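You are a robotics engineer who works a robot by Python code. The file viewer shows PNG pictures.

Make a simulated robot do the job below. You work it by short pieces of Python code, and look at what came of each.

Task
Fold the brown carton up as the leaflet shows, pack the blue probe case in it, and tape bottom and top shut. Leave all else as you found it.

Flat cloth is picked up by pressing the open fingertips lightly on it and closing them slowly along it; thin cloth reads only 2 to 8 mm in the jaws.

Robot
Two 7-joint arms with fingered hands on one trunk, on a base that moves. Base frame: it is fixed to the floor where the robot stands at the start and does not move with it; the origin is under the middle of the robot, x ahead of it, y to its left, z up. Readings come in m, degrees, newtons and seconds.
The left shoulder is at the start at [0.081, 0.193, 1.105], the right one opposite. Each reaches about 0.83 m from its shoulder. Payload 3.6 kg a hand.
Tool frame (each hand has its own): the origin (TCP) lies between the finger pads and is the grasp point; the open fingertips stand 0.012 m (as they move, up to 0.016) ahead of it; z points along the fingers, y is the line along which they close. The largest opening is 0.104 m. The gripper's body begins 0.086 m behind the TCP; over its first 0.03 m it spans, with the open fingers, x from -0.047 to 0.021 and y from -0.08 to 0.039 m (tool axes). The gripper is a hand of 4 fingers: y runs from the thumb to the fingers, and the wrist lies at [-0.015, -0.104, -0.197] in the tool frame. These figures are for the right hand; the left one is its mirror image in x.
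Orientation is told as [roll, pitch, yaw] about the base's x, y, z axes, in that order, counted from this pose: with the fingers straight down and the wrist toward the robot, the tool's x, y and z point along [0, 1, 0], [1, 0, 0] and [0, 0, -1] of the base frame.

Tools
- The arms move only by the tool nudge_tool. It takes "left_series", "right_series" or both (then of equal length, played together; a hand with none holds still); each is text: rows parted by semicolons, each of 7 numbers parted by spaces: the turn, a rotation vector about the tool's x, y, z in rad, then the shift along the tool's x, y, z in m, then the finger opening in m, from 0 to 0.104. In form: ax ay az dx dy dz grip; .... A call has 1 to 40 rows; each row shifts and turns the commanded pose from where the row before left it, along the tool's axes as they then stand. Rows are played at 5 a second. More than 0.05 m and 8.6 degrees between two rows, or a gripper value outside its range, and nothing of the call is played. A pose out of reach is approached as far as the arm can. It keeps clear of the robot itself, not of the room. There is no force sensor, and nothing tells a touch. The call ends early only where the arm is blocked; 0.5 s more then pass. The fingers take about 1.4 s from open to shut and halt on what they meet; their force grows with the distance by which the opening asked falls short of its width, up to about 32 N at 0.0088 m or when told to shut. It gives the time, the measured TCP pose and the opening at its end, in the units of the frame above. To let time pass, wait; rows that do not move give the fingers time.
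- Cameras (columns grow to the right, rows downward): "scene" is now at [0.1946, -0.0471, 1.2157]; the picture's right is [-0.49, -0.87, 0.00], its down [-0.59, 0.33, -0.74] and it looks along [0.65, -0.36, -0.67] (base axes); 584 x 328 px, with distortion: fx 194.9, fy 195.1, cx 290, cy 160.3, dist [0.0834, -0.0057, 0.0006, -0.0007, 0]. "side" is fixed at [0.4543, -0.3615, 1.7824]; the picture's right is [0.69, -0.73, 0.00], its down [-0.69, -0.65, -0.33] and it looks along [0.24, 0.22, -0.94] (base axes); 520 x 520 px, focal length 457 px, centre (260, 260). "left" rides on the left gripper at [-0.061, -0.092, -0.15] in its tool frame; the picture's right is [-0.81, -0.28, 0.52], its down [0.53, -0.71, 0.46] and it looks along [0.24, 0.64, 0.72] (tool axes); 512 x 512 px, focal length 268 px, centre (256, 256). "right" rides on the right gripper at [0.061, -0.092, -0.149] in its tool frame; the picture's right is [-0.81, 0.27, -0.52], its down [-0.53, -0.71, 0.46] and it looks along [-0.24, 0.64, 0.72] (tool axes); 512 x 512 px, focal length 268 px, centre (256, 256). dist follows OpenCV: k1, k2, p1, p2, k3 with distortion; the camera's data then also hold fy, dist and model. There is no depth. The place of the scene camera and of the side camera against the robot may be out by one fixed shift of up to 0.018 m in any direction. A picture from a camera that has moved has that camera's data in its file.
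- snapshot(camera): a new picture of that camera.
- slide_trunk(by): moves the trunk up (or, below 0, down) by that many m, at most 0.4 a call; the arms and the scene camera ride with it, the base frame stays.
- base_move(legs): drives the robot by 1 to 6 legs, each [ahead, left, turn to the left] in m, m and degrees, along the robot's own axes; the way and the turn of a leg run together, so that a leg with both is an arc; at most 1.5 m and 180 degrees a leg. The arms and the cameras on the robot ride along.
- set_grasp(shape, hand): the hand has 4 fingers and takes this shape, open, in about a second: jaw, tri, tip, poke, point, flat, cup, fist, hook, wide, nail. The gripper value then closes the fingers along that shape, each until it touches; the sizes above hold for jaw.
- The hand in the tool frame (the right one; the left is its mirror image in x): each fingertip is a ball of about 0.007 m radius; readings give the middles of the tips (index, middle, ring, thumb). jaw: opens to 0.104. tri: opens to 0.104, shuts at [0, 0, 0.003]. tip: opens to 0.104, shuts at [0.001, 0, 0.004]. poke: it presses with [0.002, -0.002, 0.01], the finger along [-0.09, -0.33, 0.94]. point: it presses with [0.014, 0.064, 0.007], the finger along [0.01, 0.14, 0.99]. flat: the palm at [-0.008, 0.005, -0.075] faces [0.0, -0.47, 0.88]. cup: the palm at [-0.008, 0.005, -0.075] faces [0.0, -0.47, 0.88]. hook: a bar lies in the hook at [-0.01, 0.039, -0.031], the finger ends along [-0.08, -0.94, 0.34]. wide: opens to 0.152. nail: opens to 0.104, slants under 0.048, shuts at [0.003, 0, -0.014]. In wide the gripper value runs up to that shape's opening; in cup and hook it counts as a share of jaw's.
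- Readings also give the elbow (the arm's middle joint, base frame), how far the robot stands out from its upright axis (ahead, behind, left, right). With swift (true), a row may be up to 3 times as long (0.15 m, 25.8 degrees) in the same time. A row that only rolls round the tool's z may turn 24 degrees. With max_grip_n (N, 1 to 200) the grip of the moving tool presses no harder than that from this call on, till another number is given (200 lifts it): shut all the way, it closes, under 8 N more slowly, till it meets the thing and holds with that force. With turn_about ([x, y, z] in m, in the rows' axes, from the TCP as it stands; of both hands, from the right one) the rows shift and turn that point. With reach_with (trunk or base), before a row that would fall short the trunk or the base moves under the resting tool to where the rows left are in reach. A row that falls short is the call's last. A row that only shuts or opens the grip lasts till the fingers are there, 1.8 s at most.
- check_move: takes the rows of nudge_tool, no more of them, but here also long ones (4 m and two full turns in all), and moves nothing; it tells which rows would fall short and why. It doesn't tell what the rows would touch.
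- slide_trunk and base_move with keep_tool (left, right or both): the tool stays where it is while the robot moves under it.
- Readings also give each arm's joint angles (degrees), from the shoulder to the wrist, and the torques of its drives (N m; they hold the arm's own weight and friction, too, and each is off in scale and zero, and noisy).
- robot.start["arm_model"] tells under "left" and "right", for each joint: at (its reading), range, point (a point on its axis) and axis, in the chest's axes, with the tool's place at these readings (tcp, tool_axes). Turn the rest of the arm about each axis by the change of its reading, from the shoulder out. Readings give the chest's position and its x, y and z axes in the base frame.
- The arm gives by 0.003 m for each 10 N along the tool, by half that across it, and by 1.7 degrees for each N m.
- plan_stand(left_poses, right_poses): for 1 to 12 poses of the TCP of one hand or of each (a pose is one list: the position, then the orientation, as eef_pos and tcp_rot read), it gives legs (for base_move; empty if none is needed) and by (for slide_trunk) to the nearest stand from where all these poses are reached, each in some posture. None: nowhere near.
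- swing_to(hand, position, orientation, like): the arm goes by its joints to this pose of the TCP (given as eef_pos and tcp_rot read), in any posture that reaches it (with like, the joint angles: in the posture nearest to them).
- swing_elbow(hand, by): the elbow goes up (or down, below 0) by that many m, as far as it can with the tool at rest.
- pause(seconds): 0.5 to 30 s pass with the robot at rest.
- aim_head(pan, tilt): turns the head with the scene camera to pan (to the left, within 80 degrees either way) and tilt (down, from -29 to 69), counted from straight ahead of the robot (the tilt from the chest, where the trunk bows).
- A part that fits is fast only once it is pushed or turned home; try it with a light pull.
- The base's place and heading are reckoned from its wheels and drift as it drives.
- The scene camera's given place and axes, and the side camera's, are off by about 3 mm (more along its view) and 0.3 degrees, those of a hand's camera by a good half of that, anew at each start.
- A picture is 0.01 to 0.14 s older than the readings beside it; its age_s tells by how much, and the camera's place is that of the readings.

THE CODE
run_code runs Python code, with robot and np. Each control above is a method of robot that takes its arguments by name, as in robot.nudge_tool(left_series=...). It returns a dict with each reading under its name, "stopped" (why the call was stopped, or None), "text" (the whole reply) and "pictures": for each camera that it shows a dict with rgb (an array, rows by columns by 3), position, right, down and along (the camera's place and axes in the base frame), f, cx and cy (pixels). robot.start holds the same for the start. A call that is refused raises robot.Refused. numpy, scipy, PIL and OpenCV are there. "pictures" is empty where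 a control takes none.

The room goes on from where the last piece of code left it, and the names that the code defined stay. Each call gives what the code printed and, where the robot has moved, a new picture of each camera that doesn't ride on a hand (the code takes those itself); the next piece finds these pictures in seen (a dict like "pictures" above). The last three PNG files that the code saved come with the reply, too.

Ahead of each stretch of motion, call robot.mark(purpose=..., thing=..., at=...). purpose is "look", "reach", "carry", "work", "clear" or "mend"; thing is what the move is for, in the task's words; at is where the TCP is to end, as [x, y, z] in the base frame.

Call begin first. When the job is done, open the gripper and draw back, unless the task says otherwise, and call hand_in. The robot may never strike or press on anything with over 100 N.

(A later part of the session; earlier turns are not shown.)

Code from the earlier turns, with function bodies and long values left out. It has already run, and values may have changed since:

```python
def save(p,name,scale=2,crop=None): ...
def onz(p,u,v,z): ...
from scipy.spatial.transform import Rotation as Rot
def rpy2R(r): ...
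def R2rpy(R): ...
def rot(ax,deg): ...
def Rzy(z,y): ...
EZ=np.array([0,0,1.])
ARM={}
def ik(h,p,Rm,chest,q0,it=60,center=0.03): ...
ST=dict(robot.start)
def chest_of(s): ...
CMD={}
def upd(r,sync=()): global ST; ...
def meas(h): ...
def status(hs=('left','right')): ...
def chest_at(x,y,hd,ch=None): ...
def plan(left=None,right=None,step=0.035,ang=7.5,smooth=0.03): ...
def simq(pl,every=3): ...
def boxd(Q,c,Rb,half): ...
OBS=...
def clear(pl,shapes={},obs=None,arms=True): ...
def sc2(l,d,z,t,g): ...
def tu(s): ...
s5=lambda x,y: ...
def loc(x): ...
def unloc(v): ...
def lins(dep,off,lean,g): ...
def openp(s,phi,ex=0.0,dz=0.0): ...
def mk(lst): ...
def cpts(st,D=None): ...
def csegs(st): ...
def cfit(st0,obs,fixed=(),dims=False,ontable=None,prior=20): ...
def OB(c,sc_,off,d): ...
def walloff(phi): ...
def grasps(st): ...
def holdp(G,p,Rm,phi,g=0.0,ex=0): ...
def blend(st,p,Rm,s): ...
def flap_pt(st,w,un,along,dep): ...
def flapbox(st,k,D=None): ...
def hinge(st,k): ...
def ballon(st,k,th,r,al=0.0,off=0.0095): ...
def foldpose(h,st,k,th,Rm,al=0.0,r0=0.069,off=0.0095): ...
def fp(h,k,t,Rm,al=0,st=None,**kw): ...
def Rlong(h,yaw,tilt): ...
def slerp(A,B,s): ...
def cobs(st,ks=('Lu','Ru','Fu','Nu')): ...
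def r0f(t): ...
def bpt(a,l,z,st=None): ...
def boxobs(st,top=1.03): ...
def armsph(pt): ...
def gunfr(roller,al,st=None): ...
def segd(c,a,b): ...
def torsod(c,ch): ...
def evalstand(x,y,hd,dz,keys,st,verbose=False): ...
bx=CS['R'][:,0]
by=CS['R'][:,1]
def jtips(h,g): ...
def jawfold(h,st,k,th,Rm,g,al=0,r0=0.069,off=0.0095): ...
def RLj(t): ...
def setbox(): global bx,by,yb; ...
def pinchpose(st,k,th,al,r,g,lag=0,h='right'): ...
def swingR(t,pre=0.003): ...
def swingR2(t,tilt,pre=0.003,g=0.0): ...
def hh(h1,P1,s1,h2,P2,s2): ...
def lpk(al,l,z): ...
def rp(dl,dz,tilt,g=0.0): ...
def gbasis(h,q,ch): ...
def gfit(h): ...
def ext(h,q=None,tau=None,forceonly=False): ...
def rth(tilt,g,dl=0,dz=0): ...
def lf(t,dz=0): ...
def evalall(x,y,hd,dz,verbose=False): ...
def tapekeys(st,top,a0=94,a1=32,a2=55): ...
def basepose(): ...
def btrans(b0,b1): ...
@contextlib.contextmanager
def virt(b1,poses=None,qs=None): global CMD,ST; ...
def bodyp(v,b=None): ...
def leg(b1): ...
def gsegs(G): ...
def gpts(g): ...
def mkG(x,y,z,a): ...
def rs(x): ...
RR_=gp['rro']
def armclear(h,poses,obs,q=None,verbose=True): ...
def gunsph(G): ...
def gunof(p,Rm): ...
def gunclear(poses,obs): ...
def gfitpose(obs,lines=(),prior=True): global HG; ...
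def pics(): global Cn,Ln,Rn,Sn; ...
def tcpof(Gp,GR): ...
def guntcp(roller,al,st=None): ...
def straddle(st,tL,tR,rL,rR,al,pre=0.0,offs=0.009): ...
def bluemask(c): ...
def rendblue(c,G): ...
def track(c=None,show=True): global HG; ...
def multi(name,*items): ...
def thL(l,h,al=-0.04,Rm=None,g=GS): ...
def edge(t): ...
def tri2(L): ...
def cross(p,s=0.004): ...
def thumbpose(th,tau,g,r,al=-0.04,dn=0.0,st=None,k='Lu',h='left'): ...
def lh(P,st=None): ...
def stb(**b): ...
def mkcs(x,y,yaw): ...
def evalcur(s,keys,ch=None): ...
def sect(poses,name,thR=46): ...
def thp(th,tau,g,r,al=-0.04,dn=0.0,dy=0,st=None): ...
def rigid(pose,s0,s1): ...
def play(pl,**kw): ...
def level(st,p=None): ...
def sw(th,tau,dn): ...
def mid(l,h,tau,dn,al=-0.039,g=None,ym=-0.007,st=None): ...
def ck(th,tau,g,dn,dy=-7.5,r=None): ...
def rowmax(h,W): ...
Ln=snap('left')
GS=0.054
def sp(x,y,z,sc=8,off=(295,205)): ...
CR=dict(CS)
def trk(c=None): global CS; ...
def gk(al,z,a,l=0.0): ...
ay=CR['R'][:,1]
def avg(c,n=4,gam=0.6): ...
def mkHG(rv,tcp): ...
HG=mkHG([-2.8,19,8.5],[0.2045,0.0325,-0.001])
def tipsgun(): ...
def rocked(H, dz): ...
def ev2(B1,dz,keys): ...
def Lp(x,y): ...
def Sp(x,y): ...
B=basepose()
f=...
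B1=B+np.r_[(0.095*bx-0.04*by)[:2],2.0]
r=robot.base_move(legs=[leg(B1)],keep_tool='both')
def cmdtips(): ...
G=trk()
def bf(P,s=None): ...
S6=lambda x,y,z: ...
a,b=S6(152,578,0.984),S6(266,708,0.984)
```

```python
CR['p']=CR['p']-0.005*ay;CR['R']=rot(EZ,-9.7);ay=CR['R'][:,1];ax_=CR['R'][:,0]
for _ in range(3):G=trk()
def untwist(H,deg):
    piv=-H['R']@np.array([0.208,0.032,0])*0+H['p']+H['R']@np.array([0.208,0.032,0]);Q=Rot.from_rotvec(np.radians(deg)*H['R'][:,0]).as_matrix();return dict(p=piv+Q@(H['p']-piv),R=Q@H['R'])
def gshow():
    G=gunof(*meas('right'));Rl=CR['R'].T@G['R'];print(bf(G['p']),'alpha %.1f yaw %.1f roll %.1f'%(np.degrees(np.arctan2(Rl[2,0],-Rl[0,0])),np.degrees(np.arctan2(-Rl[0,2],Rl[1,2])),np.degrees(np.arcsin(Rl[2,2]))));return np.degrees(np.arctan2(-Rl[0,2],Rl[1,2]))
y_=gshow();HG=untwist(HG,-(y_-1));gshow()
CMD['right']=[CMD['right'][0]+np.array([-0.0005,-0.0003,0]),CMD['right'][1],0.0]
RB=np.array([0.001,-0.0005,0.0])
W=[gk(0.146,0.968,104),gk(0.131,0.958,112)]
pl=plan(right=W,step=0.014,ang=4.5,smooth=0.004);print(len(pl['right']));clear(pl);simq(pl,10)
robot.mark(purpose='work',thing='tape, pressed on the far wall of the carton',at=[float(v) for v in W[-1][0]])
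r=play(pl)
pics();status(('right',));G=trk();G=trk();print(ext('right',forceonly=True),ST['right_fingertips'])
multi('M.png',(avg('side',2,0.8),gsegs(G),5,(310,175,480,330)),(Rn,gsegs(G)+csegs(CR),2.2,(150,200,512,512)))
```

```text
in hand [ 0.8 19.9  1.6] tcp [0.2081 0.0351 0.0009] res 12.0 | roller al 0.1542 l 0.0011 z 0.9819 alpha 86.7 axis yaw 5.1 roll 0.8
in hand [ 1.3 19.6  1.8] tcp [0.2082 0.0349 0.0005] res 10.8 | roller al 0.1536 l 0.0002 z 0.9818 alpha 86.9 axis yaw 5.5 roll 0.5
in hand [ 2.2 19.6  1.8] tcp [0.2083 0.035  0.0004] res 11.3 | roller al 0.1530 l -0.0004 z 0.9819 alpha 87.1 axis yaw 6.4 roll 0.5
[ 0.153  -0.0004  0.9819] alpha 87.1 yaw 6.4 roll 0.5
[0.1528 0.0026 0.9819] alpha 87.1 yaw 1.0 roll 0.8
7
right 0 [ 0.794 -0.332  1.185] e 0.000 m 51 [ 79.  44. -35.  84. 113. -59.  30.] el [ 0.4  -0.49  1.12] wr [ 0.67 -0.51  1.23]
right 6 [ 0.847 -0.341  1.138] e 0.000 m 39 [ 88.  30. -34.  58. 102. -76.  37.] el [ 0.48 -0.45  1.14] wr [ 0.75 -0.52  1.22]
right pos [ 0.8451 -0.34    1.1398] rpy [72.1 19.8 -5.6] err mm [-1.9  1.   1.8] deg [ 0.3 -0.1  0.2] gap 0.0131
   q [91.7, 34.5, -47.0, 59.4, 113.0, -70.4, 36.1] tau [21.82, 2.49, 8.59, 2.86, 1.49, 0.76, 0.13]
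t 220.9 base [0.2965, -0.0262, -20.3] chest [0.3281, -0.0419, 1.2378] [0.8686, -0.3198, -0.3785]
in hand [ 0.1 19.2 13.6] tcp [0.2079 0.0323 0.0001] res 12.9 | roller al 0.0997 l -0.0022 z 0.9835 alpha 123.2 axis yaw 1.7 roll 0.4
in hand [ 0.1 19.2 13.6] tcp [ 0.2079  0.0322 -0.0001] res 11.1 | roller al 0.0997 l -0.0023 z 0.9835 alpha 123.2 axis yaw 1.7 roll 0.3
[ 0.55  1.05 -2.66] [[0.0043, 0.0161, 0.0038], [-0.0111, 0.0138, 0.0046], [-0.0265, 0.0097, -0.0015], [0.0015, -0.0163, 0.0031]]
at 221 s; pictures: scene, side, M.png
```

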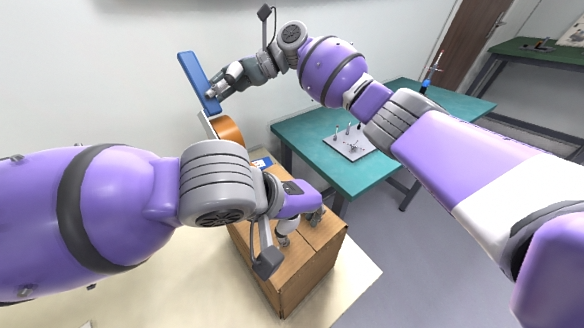

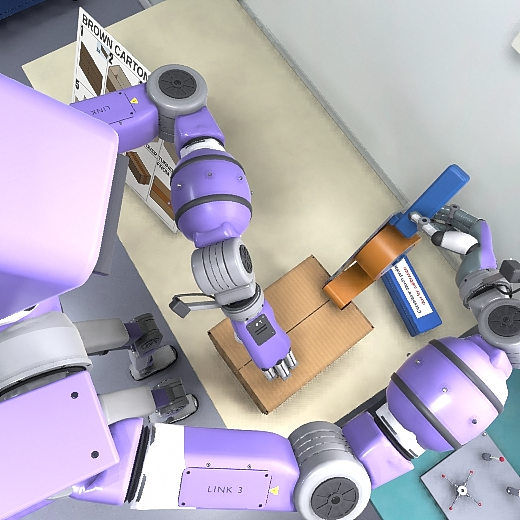

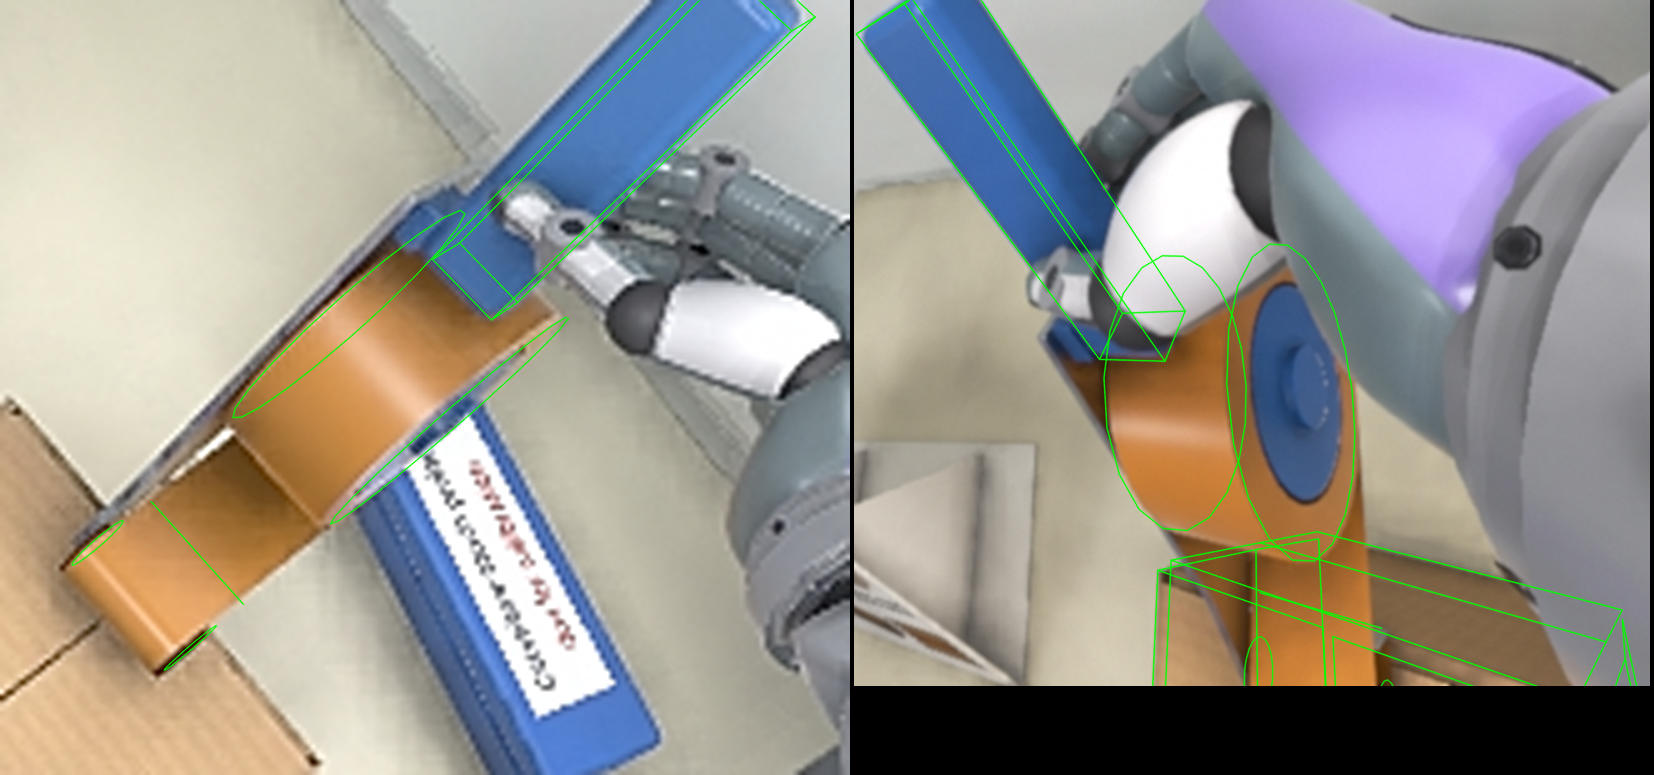

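```python
HGt=HG;HG=rocked(HGt,-9.5);gshow()
W=[gk(0.116,0.984,113.7),gk(0.130,0.982,113.7),gk(0.143,0.974,113.7),gk(0.138,0.958,113.7),gk(0.120,0.946,114.5)]
pl=plan(right=W,step=0.008,ang=4,smooth=0.004);print(len(pl['right']));simq(pl,20)
robot.mark(purpose='work',thing='tape, rolled down the far wall of the carton',at=[float(v) for v in W[-1][0]])
r=play(pl)
pics();status(('right',));G=trk();G=trk();print(ext('right',forceonly=True),ST['right_fingertips'])
multi('M.png',(avg('side',2,0.8),[],5,(310,195,460,330)),(avg('right',2,0.7),[],3.2,(230,300,512,512)))
```

```text
[ 0.1265 -0.0013  0.9627] alpha 113.7 yaw 1.7 roll 0.3
11
right 0 [ 0.843 -0.341  1.145] e 0.000 m 44 [ 91.  34. -44.  61. 110. -71.  38.] el [ 0.47 -0.47  1.15] wr [ 0.74 -0.52  1.23]
right 10 [ 0.842 -0.341  1.122] e 0.000 m 40 [ 84.  31. -32.  62. 100. -75.  39.] el [ 0.47 -0.45  1.12] wr [ 0.74 -0.52  1.2 ]
right pos [ 0.842  -0.3411  1.1273] rpy [72.2 19.9 -7.4] err mm [ 0.1 -0.2  5.7] deg [ 0.3 -0.7 -0.1] gap 0.0137
   q [89.3, 36.2, -47.6, 62.5, 112.9, -67.2, 37.1] tau [15.13, 4.04, 4.25, 2.98, 0.35, -1.75, -0.39]
t 223.4 base [0.2965, -0.0262, -20.3] chest [0.328, -0.0424, 1.2372] [0.8694, -0.3201, -0.3765]
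in hand [-0.1 19.8 13.6] tcp [ 0.2058  0.0303 -0.0009] res 12.2 | roller al 0.0994 l 0.0043 z 0.9719 alpha 123.3 axis yaw -0.6 roll 0.9
in hand [ 0.6 19.6 13.9] tcp [ 0.2057  0.0298 -0.0014] res 10.9 | roller al 0.0988 l 0.0032 z 0.9726 alpha 123.6 axis yaw 0.1 roll 0.9
[ 9.23 -0.52  6.56] [[0.005, 0.0169, 0.0038], [-0.0111, 0.0138, 0.0046], [-0.0271, 0.0121, -0.0019], [0.0023, -0.0149, 0.0035]]
at 223 s; pictures: scene, side, M.png
```

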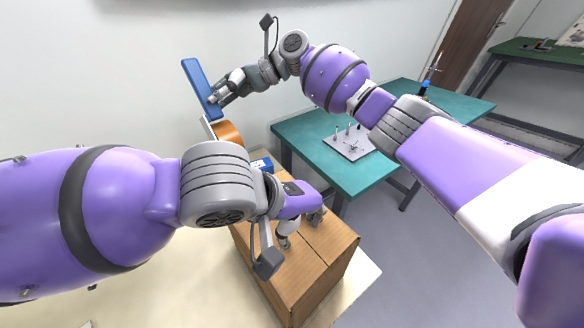

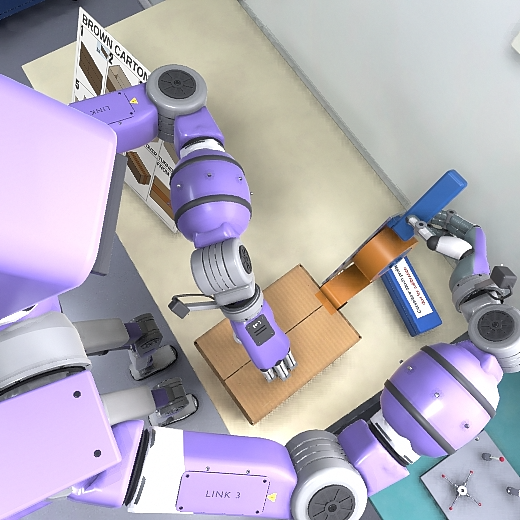

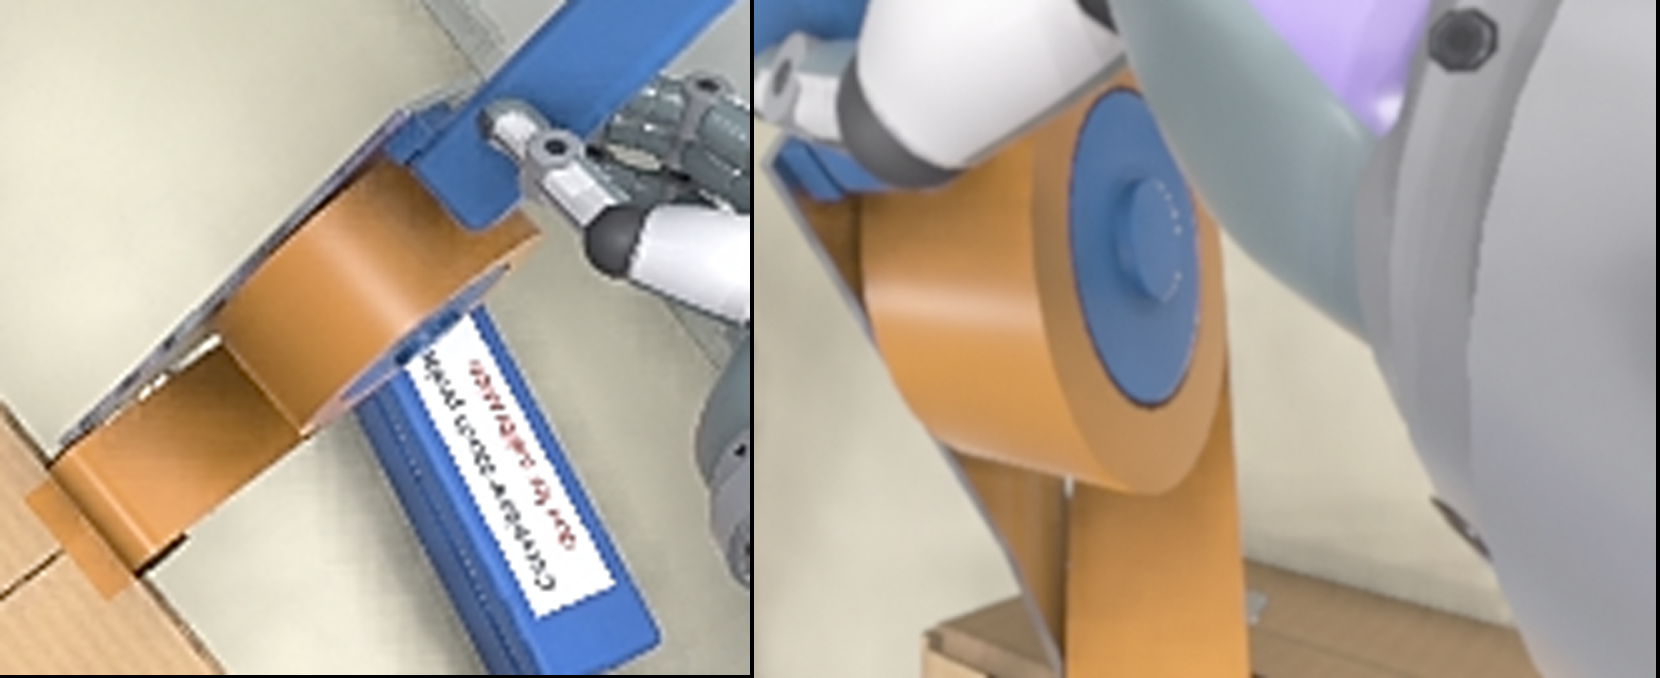

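```python
status(('left',));print(ext('left',forceonly=True),ST['left_fingertips'])
save(avg('side',2,0.8),'S.png',5,(180,245,380,435));save(Ln,'L.png',1.6,(0,130,512,512))
```

```text
left pos [ 0.5319 -0.2935  0.9826] rpy [ -0.2  -0.3 -99.5] err mm [-5.1 -2.7 10.8] deg [-0.3  0.2 -0.2] gap 0.0527
   q [100.3, 11.5, -89.5, 117.3, 61.2, -60.4, 30.3] tau [12.67, 0.51, 3.29, 1.53, -0.47, -0.48, -0.14]
t 223.4 base [0.2965, -0.0262, -20.3] chest [0.328, -0.0424, 1.2372] [0.8694, -0.3201, -0.3765]
[-2.61  0.55  6.44] [[-0.0065, 0.0328, 0.0038], [0.0107, 0.0338, 0.003], [0.0273, 0.0352, 0.0013], [-0.0017, -0.0348, 0.0023]]
at 223 s; pictures: S.png, L.png
```

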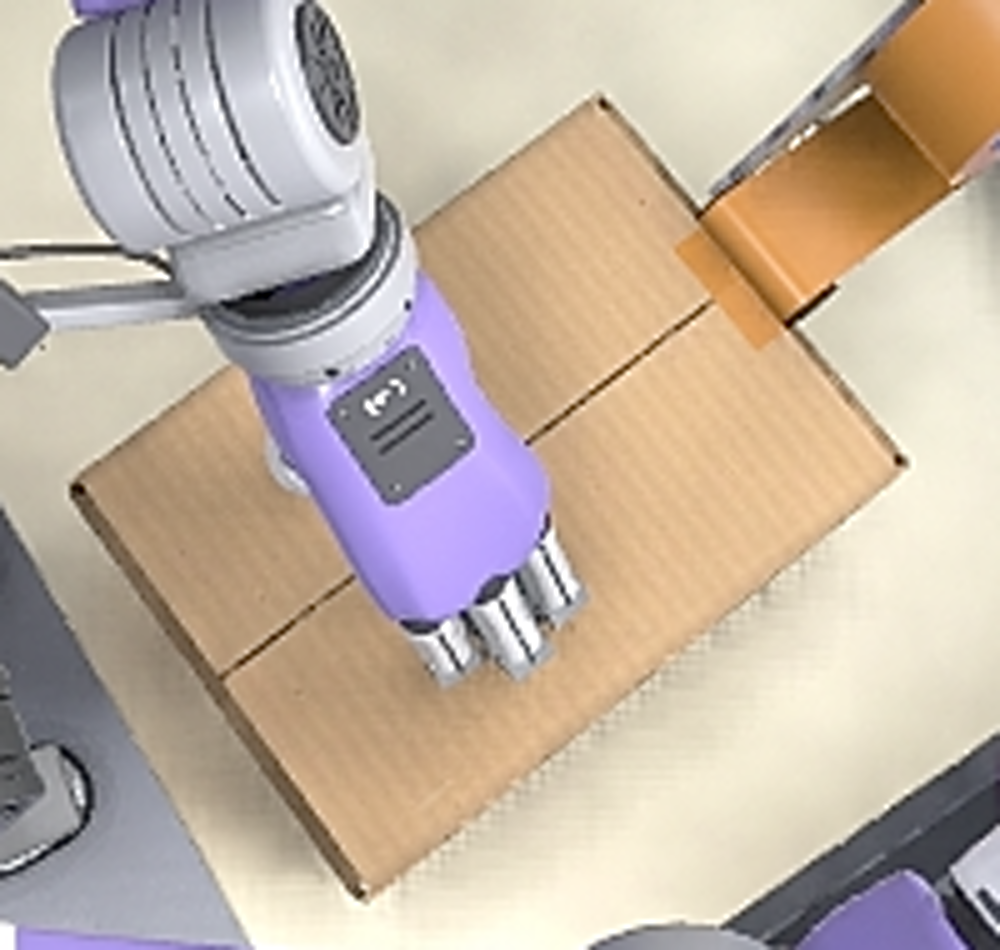

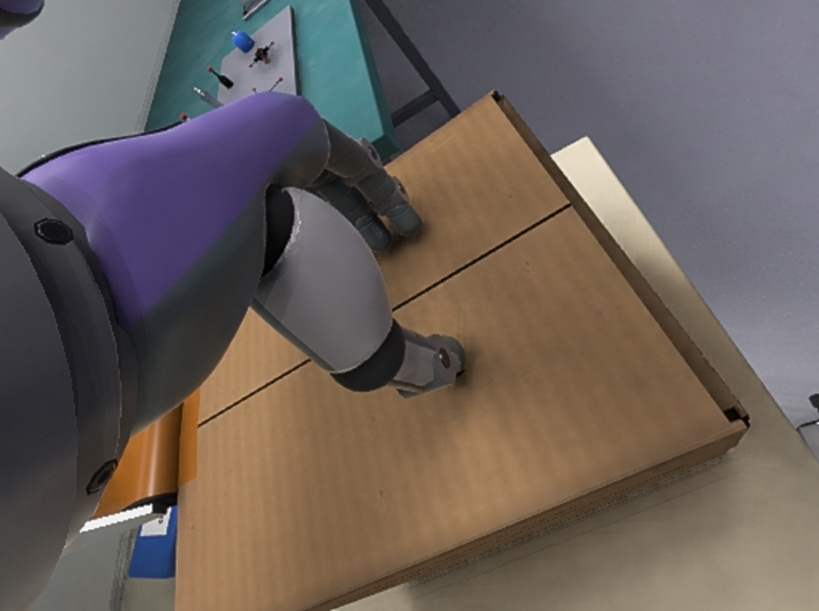

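```python
S5=lambda x,y,z:onz(Sn,180+x/5,245+y/5,z)
P={k:S5(*v,0.967) for k,v in dict(FL=(598,95),FR=(909,462),NR=(366,903),NL=(69,487)).items()}
for k,v in P.items():print(k,bf(v))
sf,sn=S5(711,301,0.97),S5(223,680,0.97);print('seam',bf(sf),bf(sn),np.degrees(np.arctan2(*(sf-sn)[[1,0]])))
a,b=S5(697,212,0.975),S5(786,326,0.975);print('roller front',bf(a),bf(b))
print('L seam near',bf(onz(Ln,571/1.6,130+204/1.6,0.971)),'far',bf(onz(Ln,197/1.6,130+427/1.6,0.971)),'NL',bf(onz(Ln,750/1.6,130+424/1.6,0.967)),'NR',bf(onz(Ln,497/1.6,130+90/1.6,0.967)))
oS=OB(Sn,5,(180,245),{'Luh0':(594,99),'Luh1':(76,480),'Ruh0':(375,895),'Ruh1':(904,468),'Lu1':(223,679),'Ru0':(224,682)})
oL=OB(Ln,1.6,(0,130),{'Luh1':(728,425),'Lu1':(571,206),'Ru0':(569,202),'Ruh0':(492,95)})
s=dict(CR);s['p']=CR['p']-0.027*ax_;st=cfit(s,oS+oL)
```

```text
FL [0.0868 0.0858 0.967 ]
FR [ 0.088  -0.0875  0.967 ]
NR [-0.1531 -0.0879  0.967 ]
NL [-0.1531  0.0856  0.967 ]
seam [ 0.069  -0.0006  0.97  ] [-0.1487 -0.0011  0.97  ] -9.56687544509678
roller front [0.085  0.0274 0.975 ] [ 0.0832 -0.0244  0.975 ]
L seam near [-0.1469 -0.0086  0.971 ] far [ 0.0733 -0.0061  0.971 ] NL [-0.1518  0.0786  0.967 ] NR [-0.1504 -0.0948  0.967 ]
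p [ 0.5747 -0.2927  0.9202] loc [-0.0218 -0.0352  0.9202] rpy [ 5.5  3.6 -9. ] phi 90.3 {'Ru': -90.8, 'Rd': -4.2, 'Fu': -90.0, 'Fd': -0.2, 'Lu': -89.2, 'Ld': -2.6, 'Nu': -90.0, 'Nd': 0.5}
res px [('Ruh0', 2.3), ('Ru0', 2.3), ('Luh1', 16.0), ('Lu1', 3.1)] rms 5.29 lowest 0.7702
at 223 s; pictures: none, as the robot has not moved
```

```python
CR['p']=CR['p']-0.032*ax_+0.007*ay;CR['R']=rot(EZ,-9.5);ay=CR['R'][:,1];ax_=CR['R'][:,0]
pm,Rm=meas('left');CMD['left']=[np.array([0.5329,-0.2929,0.9799]),rpy2R([-0.1,-0.1,-99.6]),GS]
pL=CMD['left'][0];RL=CMD['left'][1]
WL=[(pL-0.003*EZ,RL,GS),(pL-0.006*EZ,RL,GS),(pL-0.007*EZ,RL,GS)]
pr,Rr,_=CMD['right'];tgt=gk(0.139,0.972,123.5);print(pr,tgt[0],R2rpy(Rr),R2rpy(tgt[1]))
WR=[(pr+(tgt[0]-pr)*s_,slerp(Rr,tgt[1],s_),0.0) for s_ in(0.4,0.8,1)]
robot.mark(purpose='mend',thing='carton, held down again while the gun eases off',at=[float(v) for v in WL[-1][0]])
r=play({'left':WL,'right':WR})
pics();status(('left','right'));G=trk();G=trk();print(ext('right',forceonly=True),ext('left',forceonly=True),ST['right_fingertips'])
multi('M.png',(avg('side',2,0.8),csegs(CR)+gsegs(G),4,(180,215,430,435)))
```

```text
[ 0.8419 -0.3409  1.1216] [ 0.8519 -0.3359  1.1271] [71.7914 20.5913 -7.4145] [71.1975 19.791  -7.6077]
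left pos [ 0.5327 -0.295   0.98  ] rpy [ -0.2  -0.4 -99.4] err mm [-0.2 -2.1  7.1] deg [-0.3  0.1  0.2] gap 0.0527
   q [100.0, 11.5, -89.7, 117.2, 60.8, -60.3, 30.3] tau [9.87, 0.59, 0.03, 1.03, 0.05, -1.07, -0.17]
right pos [ 0.8513 -0.335   1.1295] rpy [71.2 19.8 -7.6] err mm [-0.6  0.9  2.4] deg [0. 0. 0.] gap 0.0121
   q [90.5, 34.5, -48.2, 61.0, 111.7, -67.3, 37.0] tau [21.54, 2.36, 9.91, 2.76, 1.81, 0.87, 0.19]
t 224.4 base [0.2964, -0.0262, -20.3] chest [0.3276, -0.0423, 1.2372] [0.8695, -0.3202, -0.3762]
in hand [-1.6 22.4 -2.3] tcp [ 0.2089  0.0334 -0.0014] res 6.5 | roller al 0.1836 l 0.0112 z 0.9405 alpha 107.4 axis yaw -0.4 roll 3.1
in hand [-1.8 22.5 -2.3] tcp [ 0.2089  0.0335 -0.0013] res 4.3 | roller al 0.1837 l 0.0114 z 0.9404 alpha 107.3 axis yaw -0.6 roll 3.1
[ 1.1   1.44 -4.4 ] [-1.22  0.97 15.15] [[0.011, 0.0128, 0.0026], [-0.0111, 0.0138, 0.0046], [-0.0276, 0.0154, -0.0008], [-0.002, -0.017, 0.0035]]
at 224 s; pictures: scene, side, M.png
```

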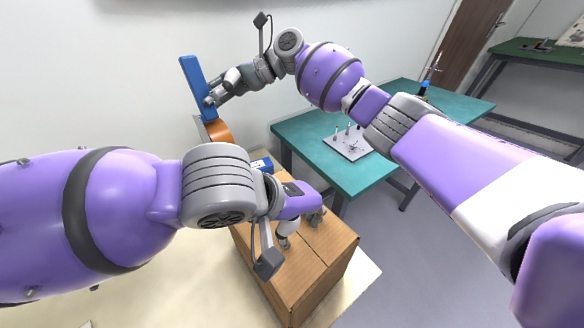

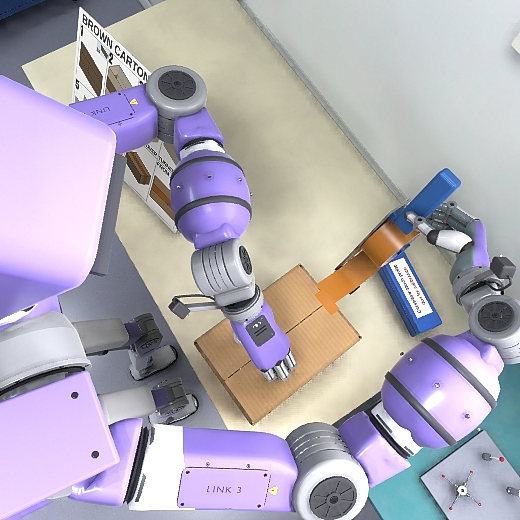

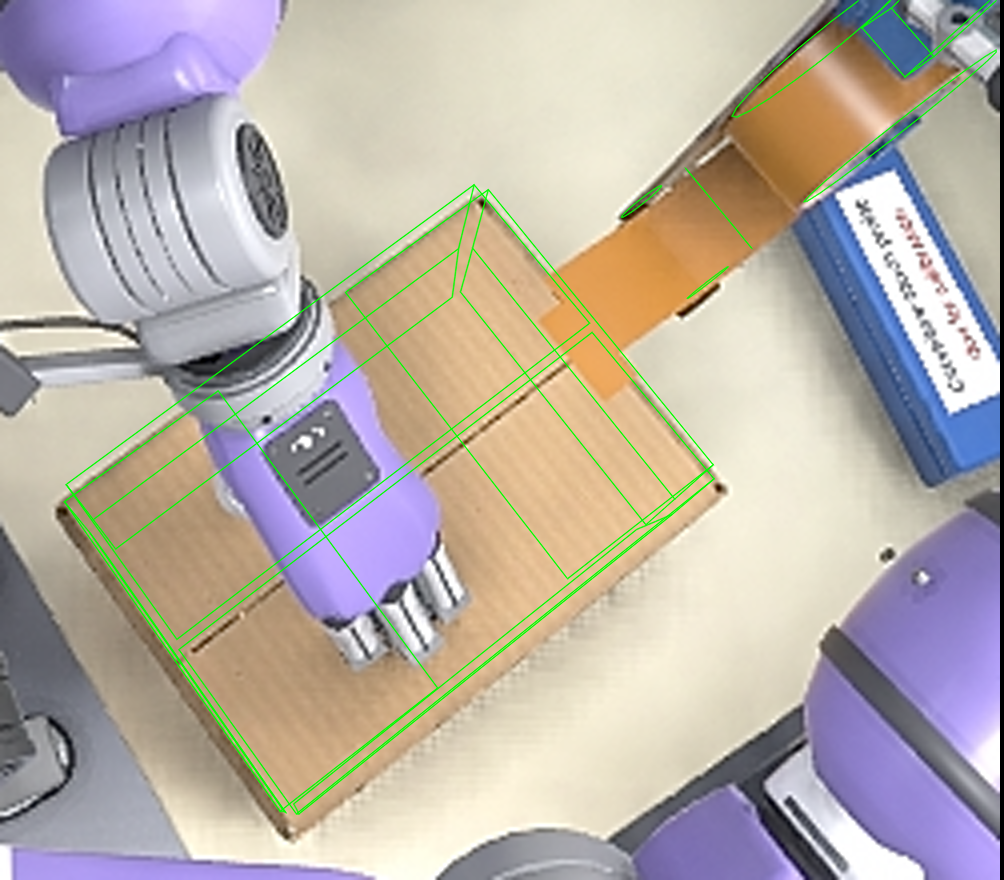

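```python
CR['p']=CR['p']-0.002*ay
HG=mkHG([-0.6,21,5.7],[0.208,0.032,-0.001]);gshow()
W=[gk(0.158,0.942,115.3),gk(0.128,0.938,116),gk(0.117,0.930,117),gk(0.115,0.918,117)]
pl=plan(right=W,step=0.009,ang=4,smooth=0.004);print(len(pl['right']));simq(pl,20)
gunclear(pl['right'],{'case':OBS['case']})
robot.mark(purpose='work',thing='tape, rolled down the far wall of the carton',at=[float(v) for v in W[-1][0]])
r=play(pl)
pics();status(('right',));G=trk();G=trk();print(ext('right',forceonly=True),ext('left',forceonly=True),ST['right_fingertips'])
multi('M.png',(avg('side',2,0.8),[],5,(290,215,440,350)),(avg('right',2,0.7),[],3.2,(230,300,512,512)))
```

```text
[0.1599 0.0072 0.9553] alpha 115.3 yaw -0.3 roll 1.5
7
right 0 [ 0.85  -0.337  1.119] e 0.000 m 46 [ 89.  34. -45.  61. 108. -69.  37.] el [ 0.47 -0.46  1.14] wr [ 0.74 -0.51  1.2 ]
right 6 [ 0.813 -0.331  1.089] e 0.000 m 44 [ 78.  36. -36.  73. 102. -71.  42.] el [ 0.43 -0.47  1.1 ] wr [ 0.71 -0.51  1.18]
gun {}
right pos [ 0.8116 -0.33    1.0918] rpy [69.7 21.1 -7.8] err mm [-1.1  0.9  3. ] deg [-0.1 -0.4 -0. ] gap 0.0127
   q [82.7, 41.3, -47.4, 73.7, 110.9, -63.9, 40.1] tau [19.66, 4.72, 10.27, 3.01, 1.88, 0.53, 0.36]
t 226.3 base [0.2965, -0.0262, -20.3] chest [0.3278, -0.0422, 1.2372] [0.8694, -0.3201, -0.3763]
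in hand [-2.7 20.1 -1.6] tcp [ 0.2088  0.0326 -0.0005] res 5.0 | roller al 0.1389 l -0.0024 z 0.9050 alpha 109.0 axis yaw -0.5 roll -1.0
in hand [-2.8 20.1 -1.6] tcp [ 0.2088  0.0326 -0.0005] res 4.7 | roller al 0.1389 l -0.0023 z 0.9050 alpha 109.0 axis yaw -0.5 roll -1.0
[ 3.05  1.56 -4.91] [-1.74  0.91 14.47] [[0.0043, 0.014, 0.003], [-0.0104, 0.0146, 0.0039], [-0.027, 0.0154, -0.0014], [-0.0026, -0.0161, 0.0028]]
at 226 s; pictures: scene, side, M.png
```

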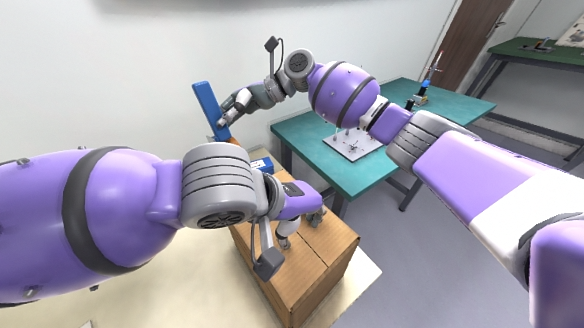

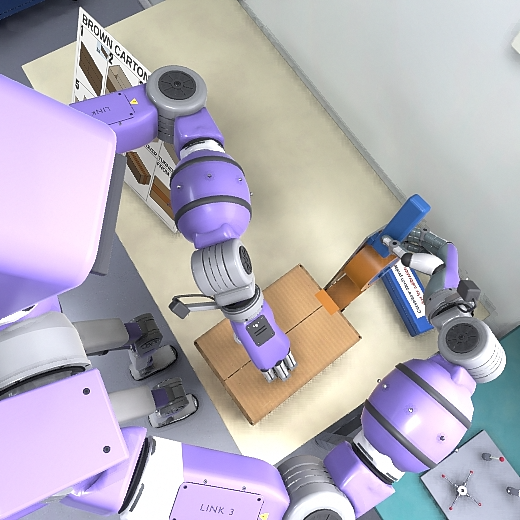

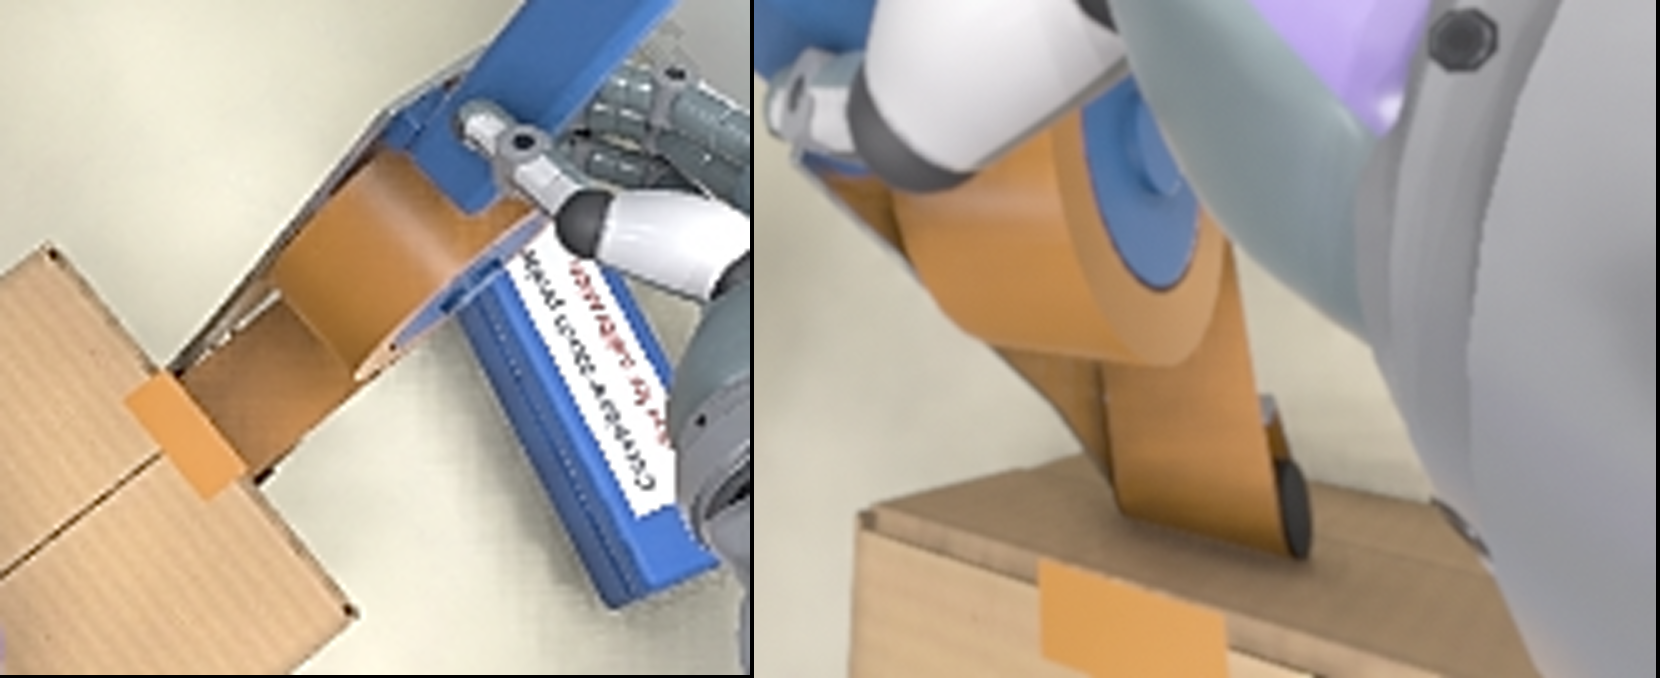

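```python
print({h:ARM[h]['rng'].tolist() for h in ARM})
def HGroll(psi=10,tilt=5,depth=-0.010):
    # hand axes in the gun frame
    Rh=rot(np.array([0,0,1.]),psi)@rot(np.array([0,1.,0]),-tilt)
    tcp=np.array([0.1049,0.0578,depth])+Rh@[0.0045,0,0]
    return dict(R=Rh.T,p=-Rh.T@tcp)
H=HGroll();print(np.degrees(Rot.from_matrix(H['R']).as_rotvec()),-H['p']@H['R'])
```

```text
{'left': [[-66.0, 170.0], [-23.0, 147.0], [-147.0, 147.0], [2.0, 144.0], [-164.0, 164.0], [-115.0, 115.0], [-172.0, 172.0]], 'right': [[-66.0, 170.0], [-23.0, 147.0], [-147.0, 147.0], [2.0, 144.0], [-164.0, 164.0], [-115.0, 115.0], [-172.0, 172.0]]}
[-0.4363  4.9873 -9.9936] [ 0.1093  0.0586 -0.0096]
at 226 s; pictures: none, as the robot has not moved
```

```python
def keys2(st,top=0.970):
    e=0.1335
    return [(bpt(e,0,top-0.056,st),118),(bpt(e,0,top,st),115),(bpt(0.11,0,top+RR_,st),108),(bpt(0,0,top+RR_,st),80),(bpt(-0.07,0,top+RR_,st),60),(bpt(-0.12,0,top+RR_,st),45),(bpt(-e,0,top,st),36),(bpt(-e,0,top-0.056,st),30),(bpt(-e,0,top-0.056,st),62)]
def evs(B1,H,st,dz=0,verbose=False):
    ch=chest_at(*B1);ch=(ch[0],ch[1]+[0,0,dz]);q=np.array([85.,35,-40,65,110,-68,36]);E=[];M=[];D=[];EL=[];CL=[]
    for ro,a in keys2(st):
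        Gp,GR=gunfr(ro,a,st);Rm=GR@H['R'].T;p=Gp-Rm@H['p'];q,e,m,pt=ik('right',p,Rm,ch,q,30);E.append(e);M.append(m);EL.append(q[3])
        he=Gp+GR@[0.293,0.032,0];D.append(min(torsod(he,ch)[0],torsod(pt[5],ch)[0]-0.04,torsod(pt[3],ch)[0]-0.02))
        c=np.linspace(pt[5],pt[3],6);CL.append((boxd(c,*boxobs(st,0.97))-0.06).min())
        if verbose:print(a,p.round(3),'e %.3f m %.0f'%(e,m),q.round(),'el',pt[3].round(2),'wr',pt[5].round(2),'torso %.2f box %.3f'%(D[-1],CL[-1]))
    ML=[];ql=np.array([100.,10,-88,96,74,-55,10])
    for al in(-0.07,0.08):
        p,Rm,g=mid(0,0.01,0,0,al,0.054,0,st);ql,e,m,pt=ik('left',p,Rm,ch,ql,30);E.append(e);ML.append(m)
    return max(E),min(M),min(EL),min(D),min(CL),min(ML)
res=[]
for dx in(-0.52,-0.47,-0.42,-0.37):
    for dl in(0.12,0.18,0.24):
        for hd in(-28,-18,-8):
            P=bpt(dx,dl,0,CR);o=evs((P[0],P[1],hd),H,CR);res.append(((dx,dl,hd),P[:2].round(3),o))
for k,P,o in res:
    if o[0]<0.002 and o[1]>12 and o[5]>8:print(k,P,'m %.0f el %.0f torso %.2f box %.3f left %.0f'%o[1:])
print('now',bf(np.r_[basepose()[:2],0]))
```

```text
(-0.42, 0.24, -8) [0.203 0.016] m 17 el 20 torso 0.23 box 0.062 left 10
(-0.37, 0.24, -18) [0.252 0.008] m 17 el 40 torso 0.23 box 0.058 left 29
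(-0.37, 0.24, -8) [0.252 0.008] m 14 el 55 torso 0.21 box 0.051 left 15
now [-0.3204  0.214   0.    ]
at 226 s; pictures: none, as the robot has not moved
```

```python
P=bpt(-0.40,0.24,0,CR);print(evs((P[0],P[1],-15),H,CR,verbose=True))
for psi in(-10,0,10):
  for tilt in(5,15):
    H=HGroll(psi,tilt);out=[]
    for dx in(-0.46,-0.42,-0.38):
        for dl in(0.2,0.26):
            for hd in(-20,-12):
                P=bpt(dx,dl,0,CR);o=evs((P[0],P[1],hd),H,CR)
                if o[0]<0.002:out.append((min(o[1],o[5]),(dx,dl,hd),'m %.0f el %.0f torso %.2f box %.3f left %.0f'%o[1:]))
    print(psi,tilt,[o[1:] for o in sorted(out,reverse=True)[:3]])
```

```text
118 [ 0.809 -0.339  0.983] e 0.000 m 17 [ 85.  24. -27.  19. 101. -78.  25.] el [ 0.46 -0.37  1.12] wr [ 0.7  -0.52  1.05] torso 0.42 box 0.071
115 [ 0.805 -0.338  1.044] e 0.000 m 37 [ 79.  29. -22.  42.  99. -78.  39.] el [ 0.43 -0.39  1.1 ] wr [ 0.69 -0.52  1.11] torso 0.43 box 0.075
108 [ 0.772 -0.333  1.068] e 0.000 m 40 [ 68.  34. -15.  63. 100. -75.  43.] el [ 0.39 -0.41  1.07] wr [ 0.65 -0.51  1.12] torso 0.43 box 0.063
80 [ 0.614 -0.306  1.1  ] e 0.000 m 38 [ 28.  36.  16. 106. 109. -67.  30.] el [ 0.23 -0.38  0.99] wr [ 0.48 -0.48  1.1 ] torso 0.40 box 0.078
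60 [ 0.503 -0.287  1.106] e 0.000 m 24 [ 11.  22.  36. 120. 120. -75.  11.] el [ 0.16 -0.31  0.95] wr [ 0.37 -0.47  1.07] torso 0.28 box 0.097
45 [ 0.422 -0.274  1.101] e 0.000 m 20 [  3.  12.  47. 124. 132. -86.  -5.] el [ 0.13 -0.25  0.94] wr [ 0.3  -0.45  1.04] torso 0.24 box 0.125
36 [ 0.391 -0.269  1.082] e 0.000 m 21 [  1.   7.  49. 121. 136. -94. -16.] el [ 0.13 -0.22  0.94] wr [ 0.28 -0.45  1.01] torso 0.24 box 0.131
30 [ 0.379 -0.267  1.019] e 0.000 m 18 [ -5.  10.  41. 110. 140. -97. -38.] el [ 0.09 -0.23  0.95] wr [ 0.28 -0.45  0.94] torso 0.25 box 0.129
62 [ 0.444 -0.278  1.038] e 0.000 m 26 [ -3.  18.  39. 118. 125. -80.  -3.] el [ 0.1  -0.27  0.96] wr [ 0.31 -0.46  1.01] torso 0.27 box 0.108
(np.float64(1.2018086492975547e-07), np.float64(16.998514091979718), np.float64(18.998514091979718), np.float64(0.23529856215071024), np.float64(0.06262740942542369), np.float64(22.534842320951434))
-10 5 [((-0.42, 0.2, -12), 'm 15 el 36 torso 0.21 box 0.039 left 24'), ((-0.38, 0.2, -20), 'm 15 el 45 torso 0.20 box 0.037 left 27'), ((-0.38, 0.2, -12), 'm 13 el 57 torso 0.20 box 0.034 left 27')]
-10 15 [((-0.42, 0.2, -12), 'm 15 el 38 torso 0.19 box 0.063 left 24'), ((-0.38, 0.26, -20), 'm 14 el 27 torso 0.24 box 0.052 left 28'), ((-0.38, 0.2, -20), 'm 13 el 47 torso 0.20 box 0.057 left 27')]
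0 5 [((-0.42, 0.2, -12), 'm 18 el 34 torso 0.21 box 0.057 left 24'), ((-0.38, 0.2, -20), 'm 16 el 44 torso 0.20 box 0.051 left 27'), ((-0.38, 0.2, -12), 'm 14 el 57 torso 0.19 box 0.049 left 27')]
0 15 [((-0.38, 0.26, -12), 'm 15 el 40 torso 0.23 box 0.064 left 16'), ((-0.42, 0.2, -12), 'm 12 el 31 torso 0.20 box 0.079 left 24'), ((-0.38, 0.2, -20), 'm 10 el 42 torso 0.20 box 0.072 left 27')]
10 5 [((-0.42, 0.2, -12), 'm 15 el 29 torso 0.21 box 0.071 left 24'), ((-0.38, 0.26, -12), 'm 14 el 38 torso 0.24 box 0.056 left 16'), ((-0.38, 0.2, -20), 'm 13 el 41 torso 0.20 box 0.065 left 27')]
10 15 [((-0.38, 0.26, -12), 'm 17 el 31 torso 0.23 box 0.081 left 16'), ((-0.38, 0.2, -20), 'm 7 el 33 torso 0.20 box 0.088 left 27'), ((-0.38, 0.2, -12), 'm 6 el 50 torso 0.19 box 0.081 left 27')]
at 226 s; pictures: none, as the robot has not moved
```

```python
HGeq=mkHG([-1,20,8.5],[0.208,0.032,-0.001]);HR=HGroll(5,5)
def lbutt(G,tilt=15,up=0.0,g=0.06,h=0.276):
    hh_,bb,zz=G['R'].T;Rm=rot(bb,tilt)@Rzy(-hh_,bb)
    if (-Rm[:,2])@zz<0:Rm=rot(bb,-tilt)@Rzy(-hh_,bb)
    return (G['p']+G['R']@[h+up,0.0316,0]-Rm@[0.002,0,0.003],Rm,g)
def hpose(G,H,g,back=0.0):
    Rm=G['R']@H['R'].T;return (G['p']-Rm@H['p']-back*Rm[:,2],Rm,g)
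ch=chest_of(ST)
for al,l_,z in[(0.18,0,0.915),(0.18,0.03,0.90),(0.18,0.05,0.90),(0.175,0.05,0.885)]:
    Gp,GR=gunfr(bpt(al,l_,z,CR),95,CR);Gh=dict(p=Gp,R=GR)
    for tilt in(10,20):
        p,Rm,g=lbutt(Gh,tilt,0.04);ql,e,m,pt=ik('left',p,Rm,ch,np.array([110.,10,-70,60,60,-80,60]),80);print(al,l_,z,tilt,'left',p.round(3),R2rpy(Rm).round(),'e %.3f m %.0f'%(e,m),ql.round(),pt[3].round(2))
    for H_,bk in((HGeq,0),(HR,0),(HR,0.04)):
        p,Rm,g=hpose(Gh,H_,0,bk);q,e,m,pt=ik('right',p,Rm,ch,np.array(ST['right_joint angles'],float),40);c=np.linspace(pt[5],pt[3],6);print('   right',p.round(3),'e %.3f m %.0f'%(e,m),q.round(),'box %.3f'%(boxd(c,*boxobs(CR,0.97))-0.06).min(),pt[5].round(2))
```

```text
0.18 0 0.915 10 left [ 0.813 -0.331  1.23 ] [-10.   5.  -9.] e 0.000 m 22 [133.  -1. -83.  58.  76. -88.  74.] [0.67 0.   1.34]
0.18 0 0.915 20 left [ 0.813 -0.331  1.231] [-20.   5. -10.] e 0.000 m 29 [129.   6. -79.  69.  74. -83.  82.] [0.69 0.03 1.33]
   right [ 0.804 -0.329  1.119] e 0.000 m 55 [ 67.  36. -23.  84. 103. -60.  24.] box 0.089 [ 0.67 -0.51  1.17]
   right [ 0.82  -0.34   1.019] e 0.000 m 49 [ 59.  26. -15.  66. 104. -65.  20.] box 0.023 [ 0.69 -0.52  1.04]
   right [ 0.814 -0.38   1.022] e 0.000 m 45 [ 62.  27. -12.  59. 106. -70.  16.] box 0.037 [ 0.68 -0.56  1.04]
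0.18 0.03 0.9 10 left [ 0.818 -0.302  1.215] [-10.   5.  -9.] e 0.000 m 28 [131.   6. -84.  69.  77. -87.  77.] [0.69 0.04 1.34]
0.18 0.03 0.9 20 left [ 0.818 -0.301  1.216] [-20.   5. -10.] e 0.000 m 32 [127.  13. -79.  77.  74. -83.  84.] [0.71 0.07 1.32]
   right [ 0.809 -0.3    1.104] e 0.000 m 57 [ 65.  36. -27.  87. 101. -56.  26.] box 0.080 [ 0.68 -0.48  1.15]
   right [ 0.825 -0.311  1.004] e 0.000 m 47 [ 57.  24. -17.  68. 103. -61.  20.] box 0.009 [ 0.69 -0.49  1.02]
   right [ 0.819 -0.35   1.007] e 0.000 m 48 [ 59.  25. -14.  62. 105. -67.  17.] box 0.021 [ 0.69 -0.53  1.03]
0.18 0.05 0.9 10 left [ 0.821 -0.282  1.215] [-10.   5.  -9.] e 0.000 m 28 [132.  10. -84.  73.  77. -87.  77.] [0.7  0.06 1.34]
0.18 0.05 0.9 20 left [ 0.821 -0.281  1.216] [-20.   5. -10.] e 0.000 m 32 [127.  16. -79.  81.  74. -83.  84.] [0.71 0.09 1.31]
   right [ 0.812 -0.28   1.104] e 0.000 m 55 [ 66.  35. -29.  89.  99. -53.  29.] box 0.078 [ 0.68 -0.46  1.15]
   right [ 0.828 -0.291  1.004] e 0.000 m 46 [ 56.  23. -20.  71. 103. -58.  22.] box 0.004 [ 0.69 -0.47  1.02]
   right [ 0.822 -0.331  1.007] e 0.000 m 48 [ 58.  25. -16.  66. 104. -64.  19.] box 0.015 [ 0.69 -0.51  1.03]
0.175 0.05 0.885 10 left [ 0.816 -0.281  1.2  ] [-10.   5.  -9.] e 0.000 m 28 [130.  11. -85.  76.  76. -87.  80.] [0.7  0.06 1.33]
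0.175 0.05 0.885 20 left [ 0.816 -0.28   1.201] [-20.   5. -10.] e 0.000 m 33 [126.  17. -80.  84.  73. -82.  86.] [0.71 0.09 1.31]
   right [ 0.807 -0.279  1.089] e 0.000 m 55 [ 64.  35. -29.  89. 100. -52.  27.] box 0.074 [ 0.68 -0.45  1.14]
   right [ 0.823 -0.29   0.989] e 0.000 m 46 [ 55.  23. -19.  70. 103. -58.  20.] box -0.000 [ 0.69 -0.47  1.01]
   right [ 0.817 -0.33   0.992] e 0.000 m 47 [ 57.  24. -15.  65. 104. -64.  17.] box 0.011 [ 0.68 -0.51  1.01]
at 226 s; pictures: none, as the robot has not moved
```

```python
Gp,GR=gunfr(bpt(0.18,0,0.925,CR),96,CR);Gh=dict(p=Gp,R=GR)
pr,Rr,_=CMD['right'];tg=hpose(Gh,HGeq,0.0)
ss=[0.06,0.14,0.24,0.35,0.47,0.6,0.73,0.85,0.94,1.0]
WR=[(pr+(tg[0]-pr)*s_,slerp(Rr,tg[1],s_),0.0) for s_ in ss]
pL,RL,_=CMD['left'];WL=[(pL,RL,GS)]*5+[(pL+dz*EZ,RL,GS) for dz in(0.003,0.007,0.012,0.022,0.04)]
print(rowmax('right',WR))
robot.mark(purpose='mend',thing='tape gun, to be gripped anew across its roll',at=[float(v) for v in tg[0]])
r=play({'left':WL,'right':WR})
pics();status(('left','right'));HG=HGeq;G=trk();G=trk();print(ext('right',forceonly=True),ext('left',forceonly=True))
multi('M.png',(avg('side',2,0.8),gsegs(G),3.5,(180,175,460,435)),(Ln,[],1.5,(0,130,512,512)))
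```

```text
(np.float64(3.08), np.float64(0.0052))
left pos [ 0.5334 -0.2955  1.0137] rpy [  0.1  -0.1 -99.5] err mm [ 0.5 -2.6  0.8] deg [-0.  -0.2  0.1] gap 0.0532
   q [103.6, 10.9, -85.9, 117.8, 65.6, -63.4, 30.3] tau [12.66, -1.53, 5.98, 2.49, 0.02, 0.35, 0.13]
right pos [ 0.8069 -0.3305  1.129 ] rpy [70.1 -1.9 -7. ] err mm [-0.5 -0.8  0.5] deg [0.1 0.2 0.1] gap 0.0118
   q [75.3, 44.4, -38.9, 83.5, 114.9, -52.2, 23.2] tau [19.68, 5.83, 10.98, 3.06, 1.69, 1.27, 0.24]
t 228.8 base [0.2965, -0.0262, -20.3] chest [0.3274, -0.0418, 1.2358] [0.8679, -0.3195, -0.3804]
in hand [-1.3 23.   6.9] tcp [ 0.2029  0.0342 -0.0034] res 13.5 | roller al 0.1824 l 0.0120 z 0.9300 alpha 94.7 axis yaw -0.0 roll 3.0
in hand [-1.  22.9  6.9] tcp [ 0.2028  0.0342 -0.0034] res 9.1 | roller al 0.1821 l 0.0117 z 0.9302 alpha 94.8 axis yaw 0.3 roll 3.0
[ 1.76  2.61 -5.03] [ 0.73 -0.43  0.12]
at 229 s; pictures: scene, side, M.png
```

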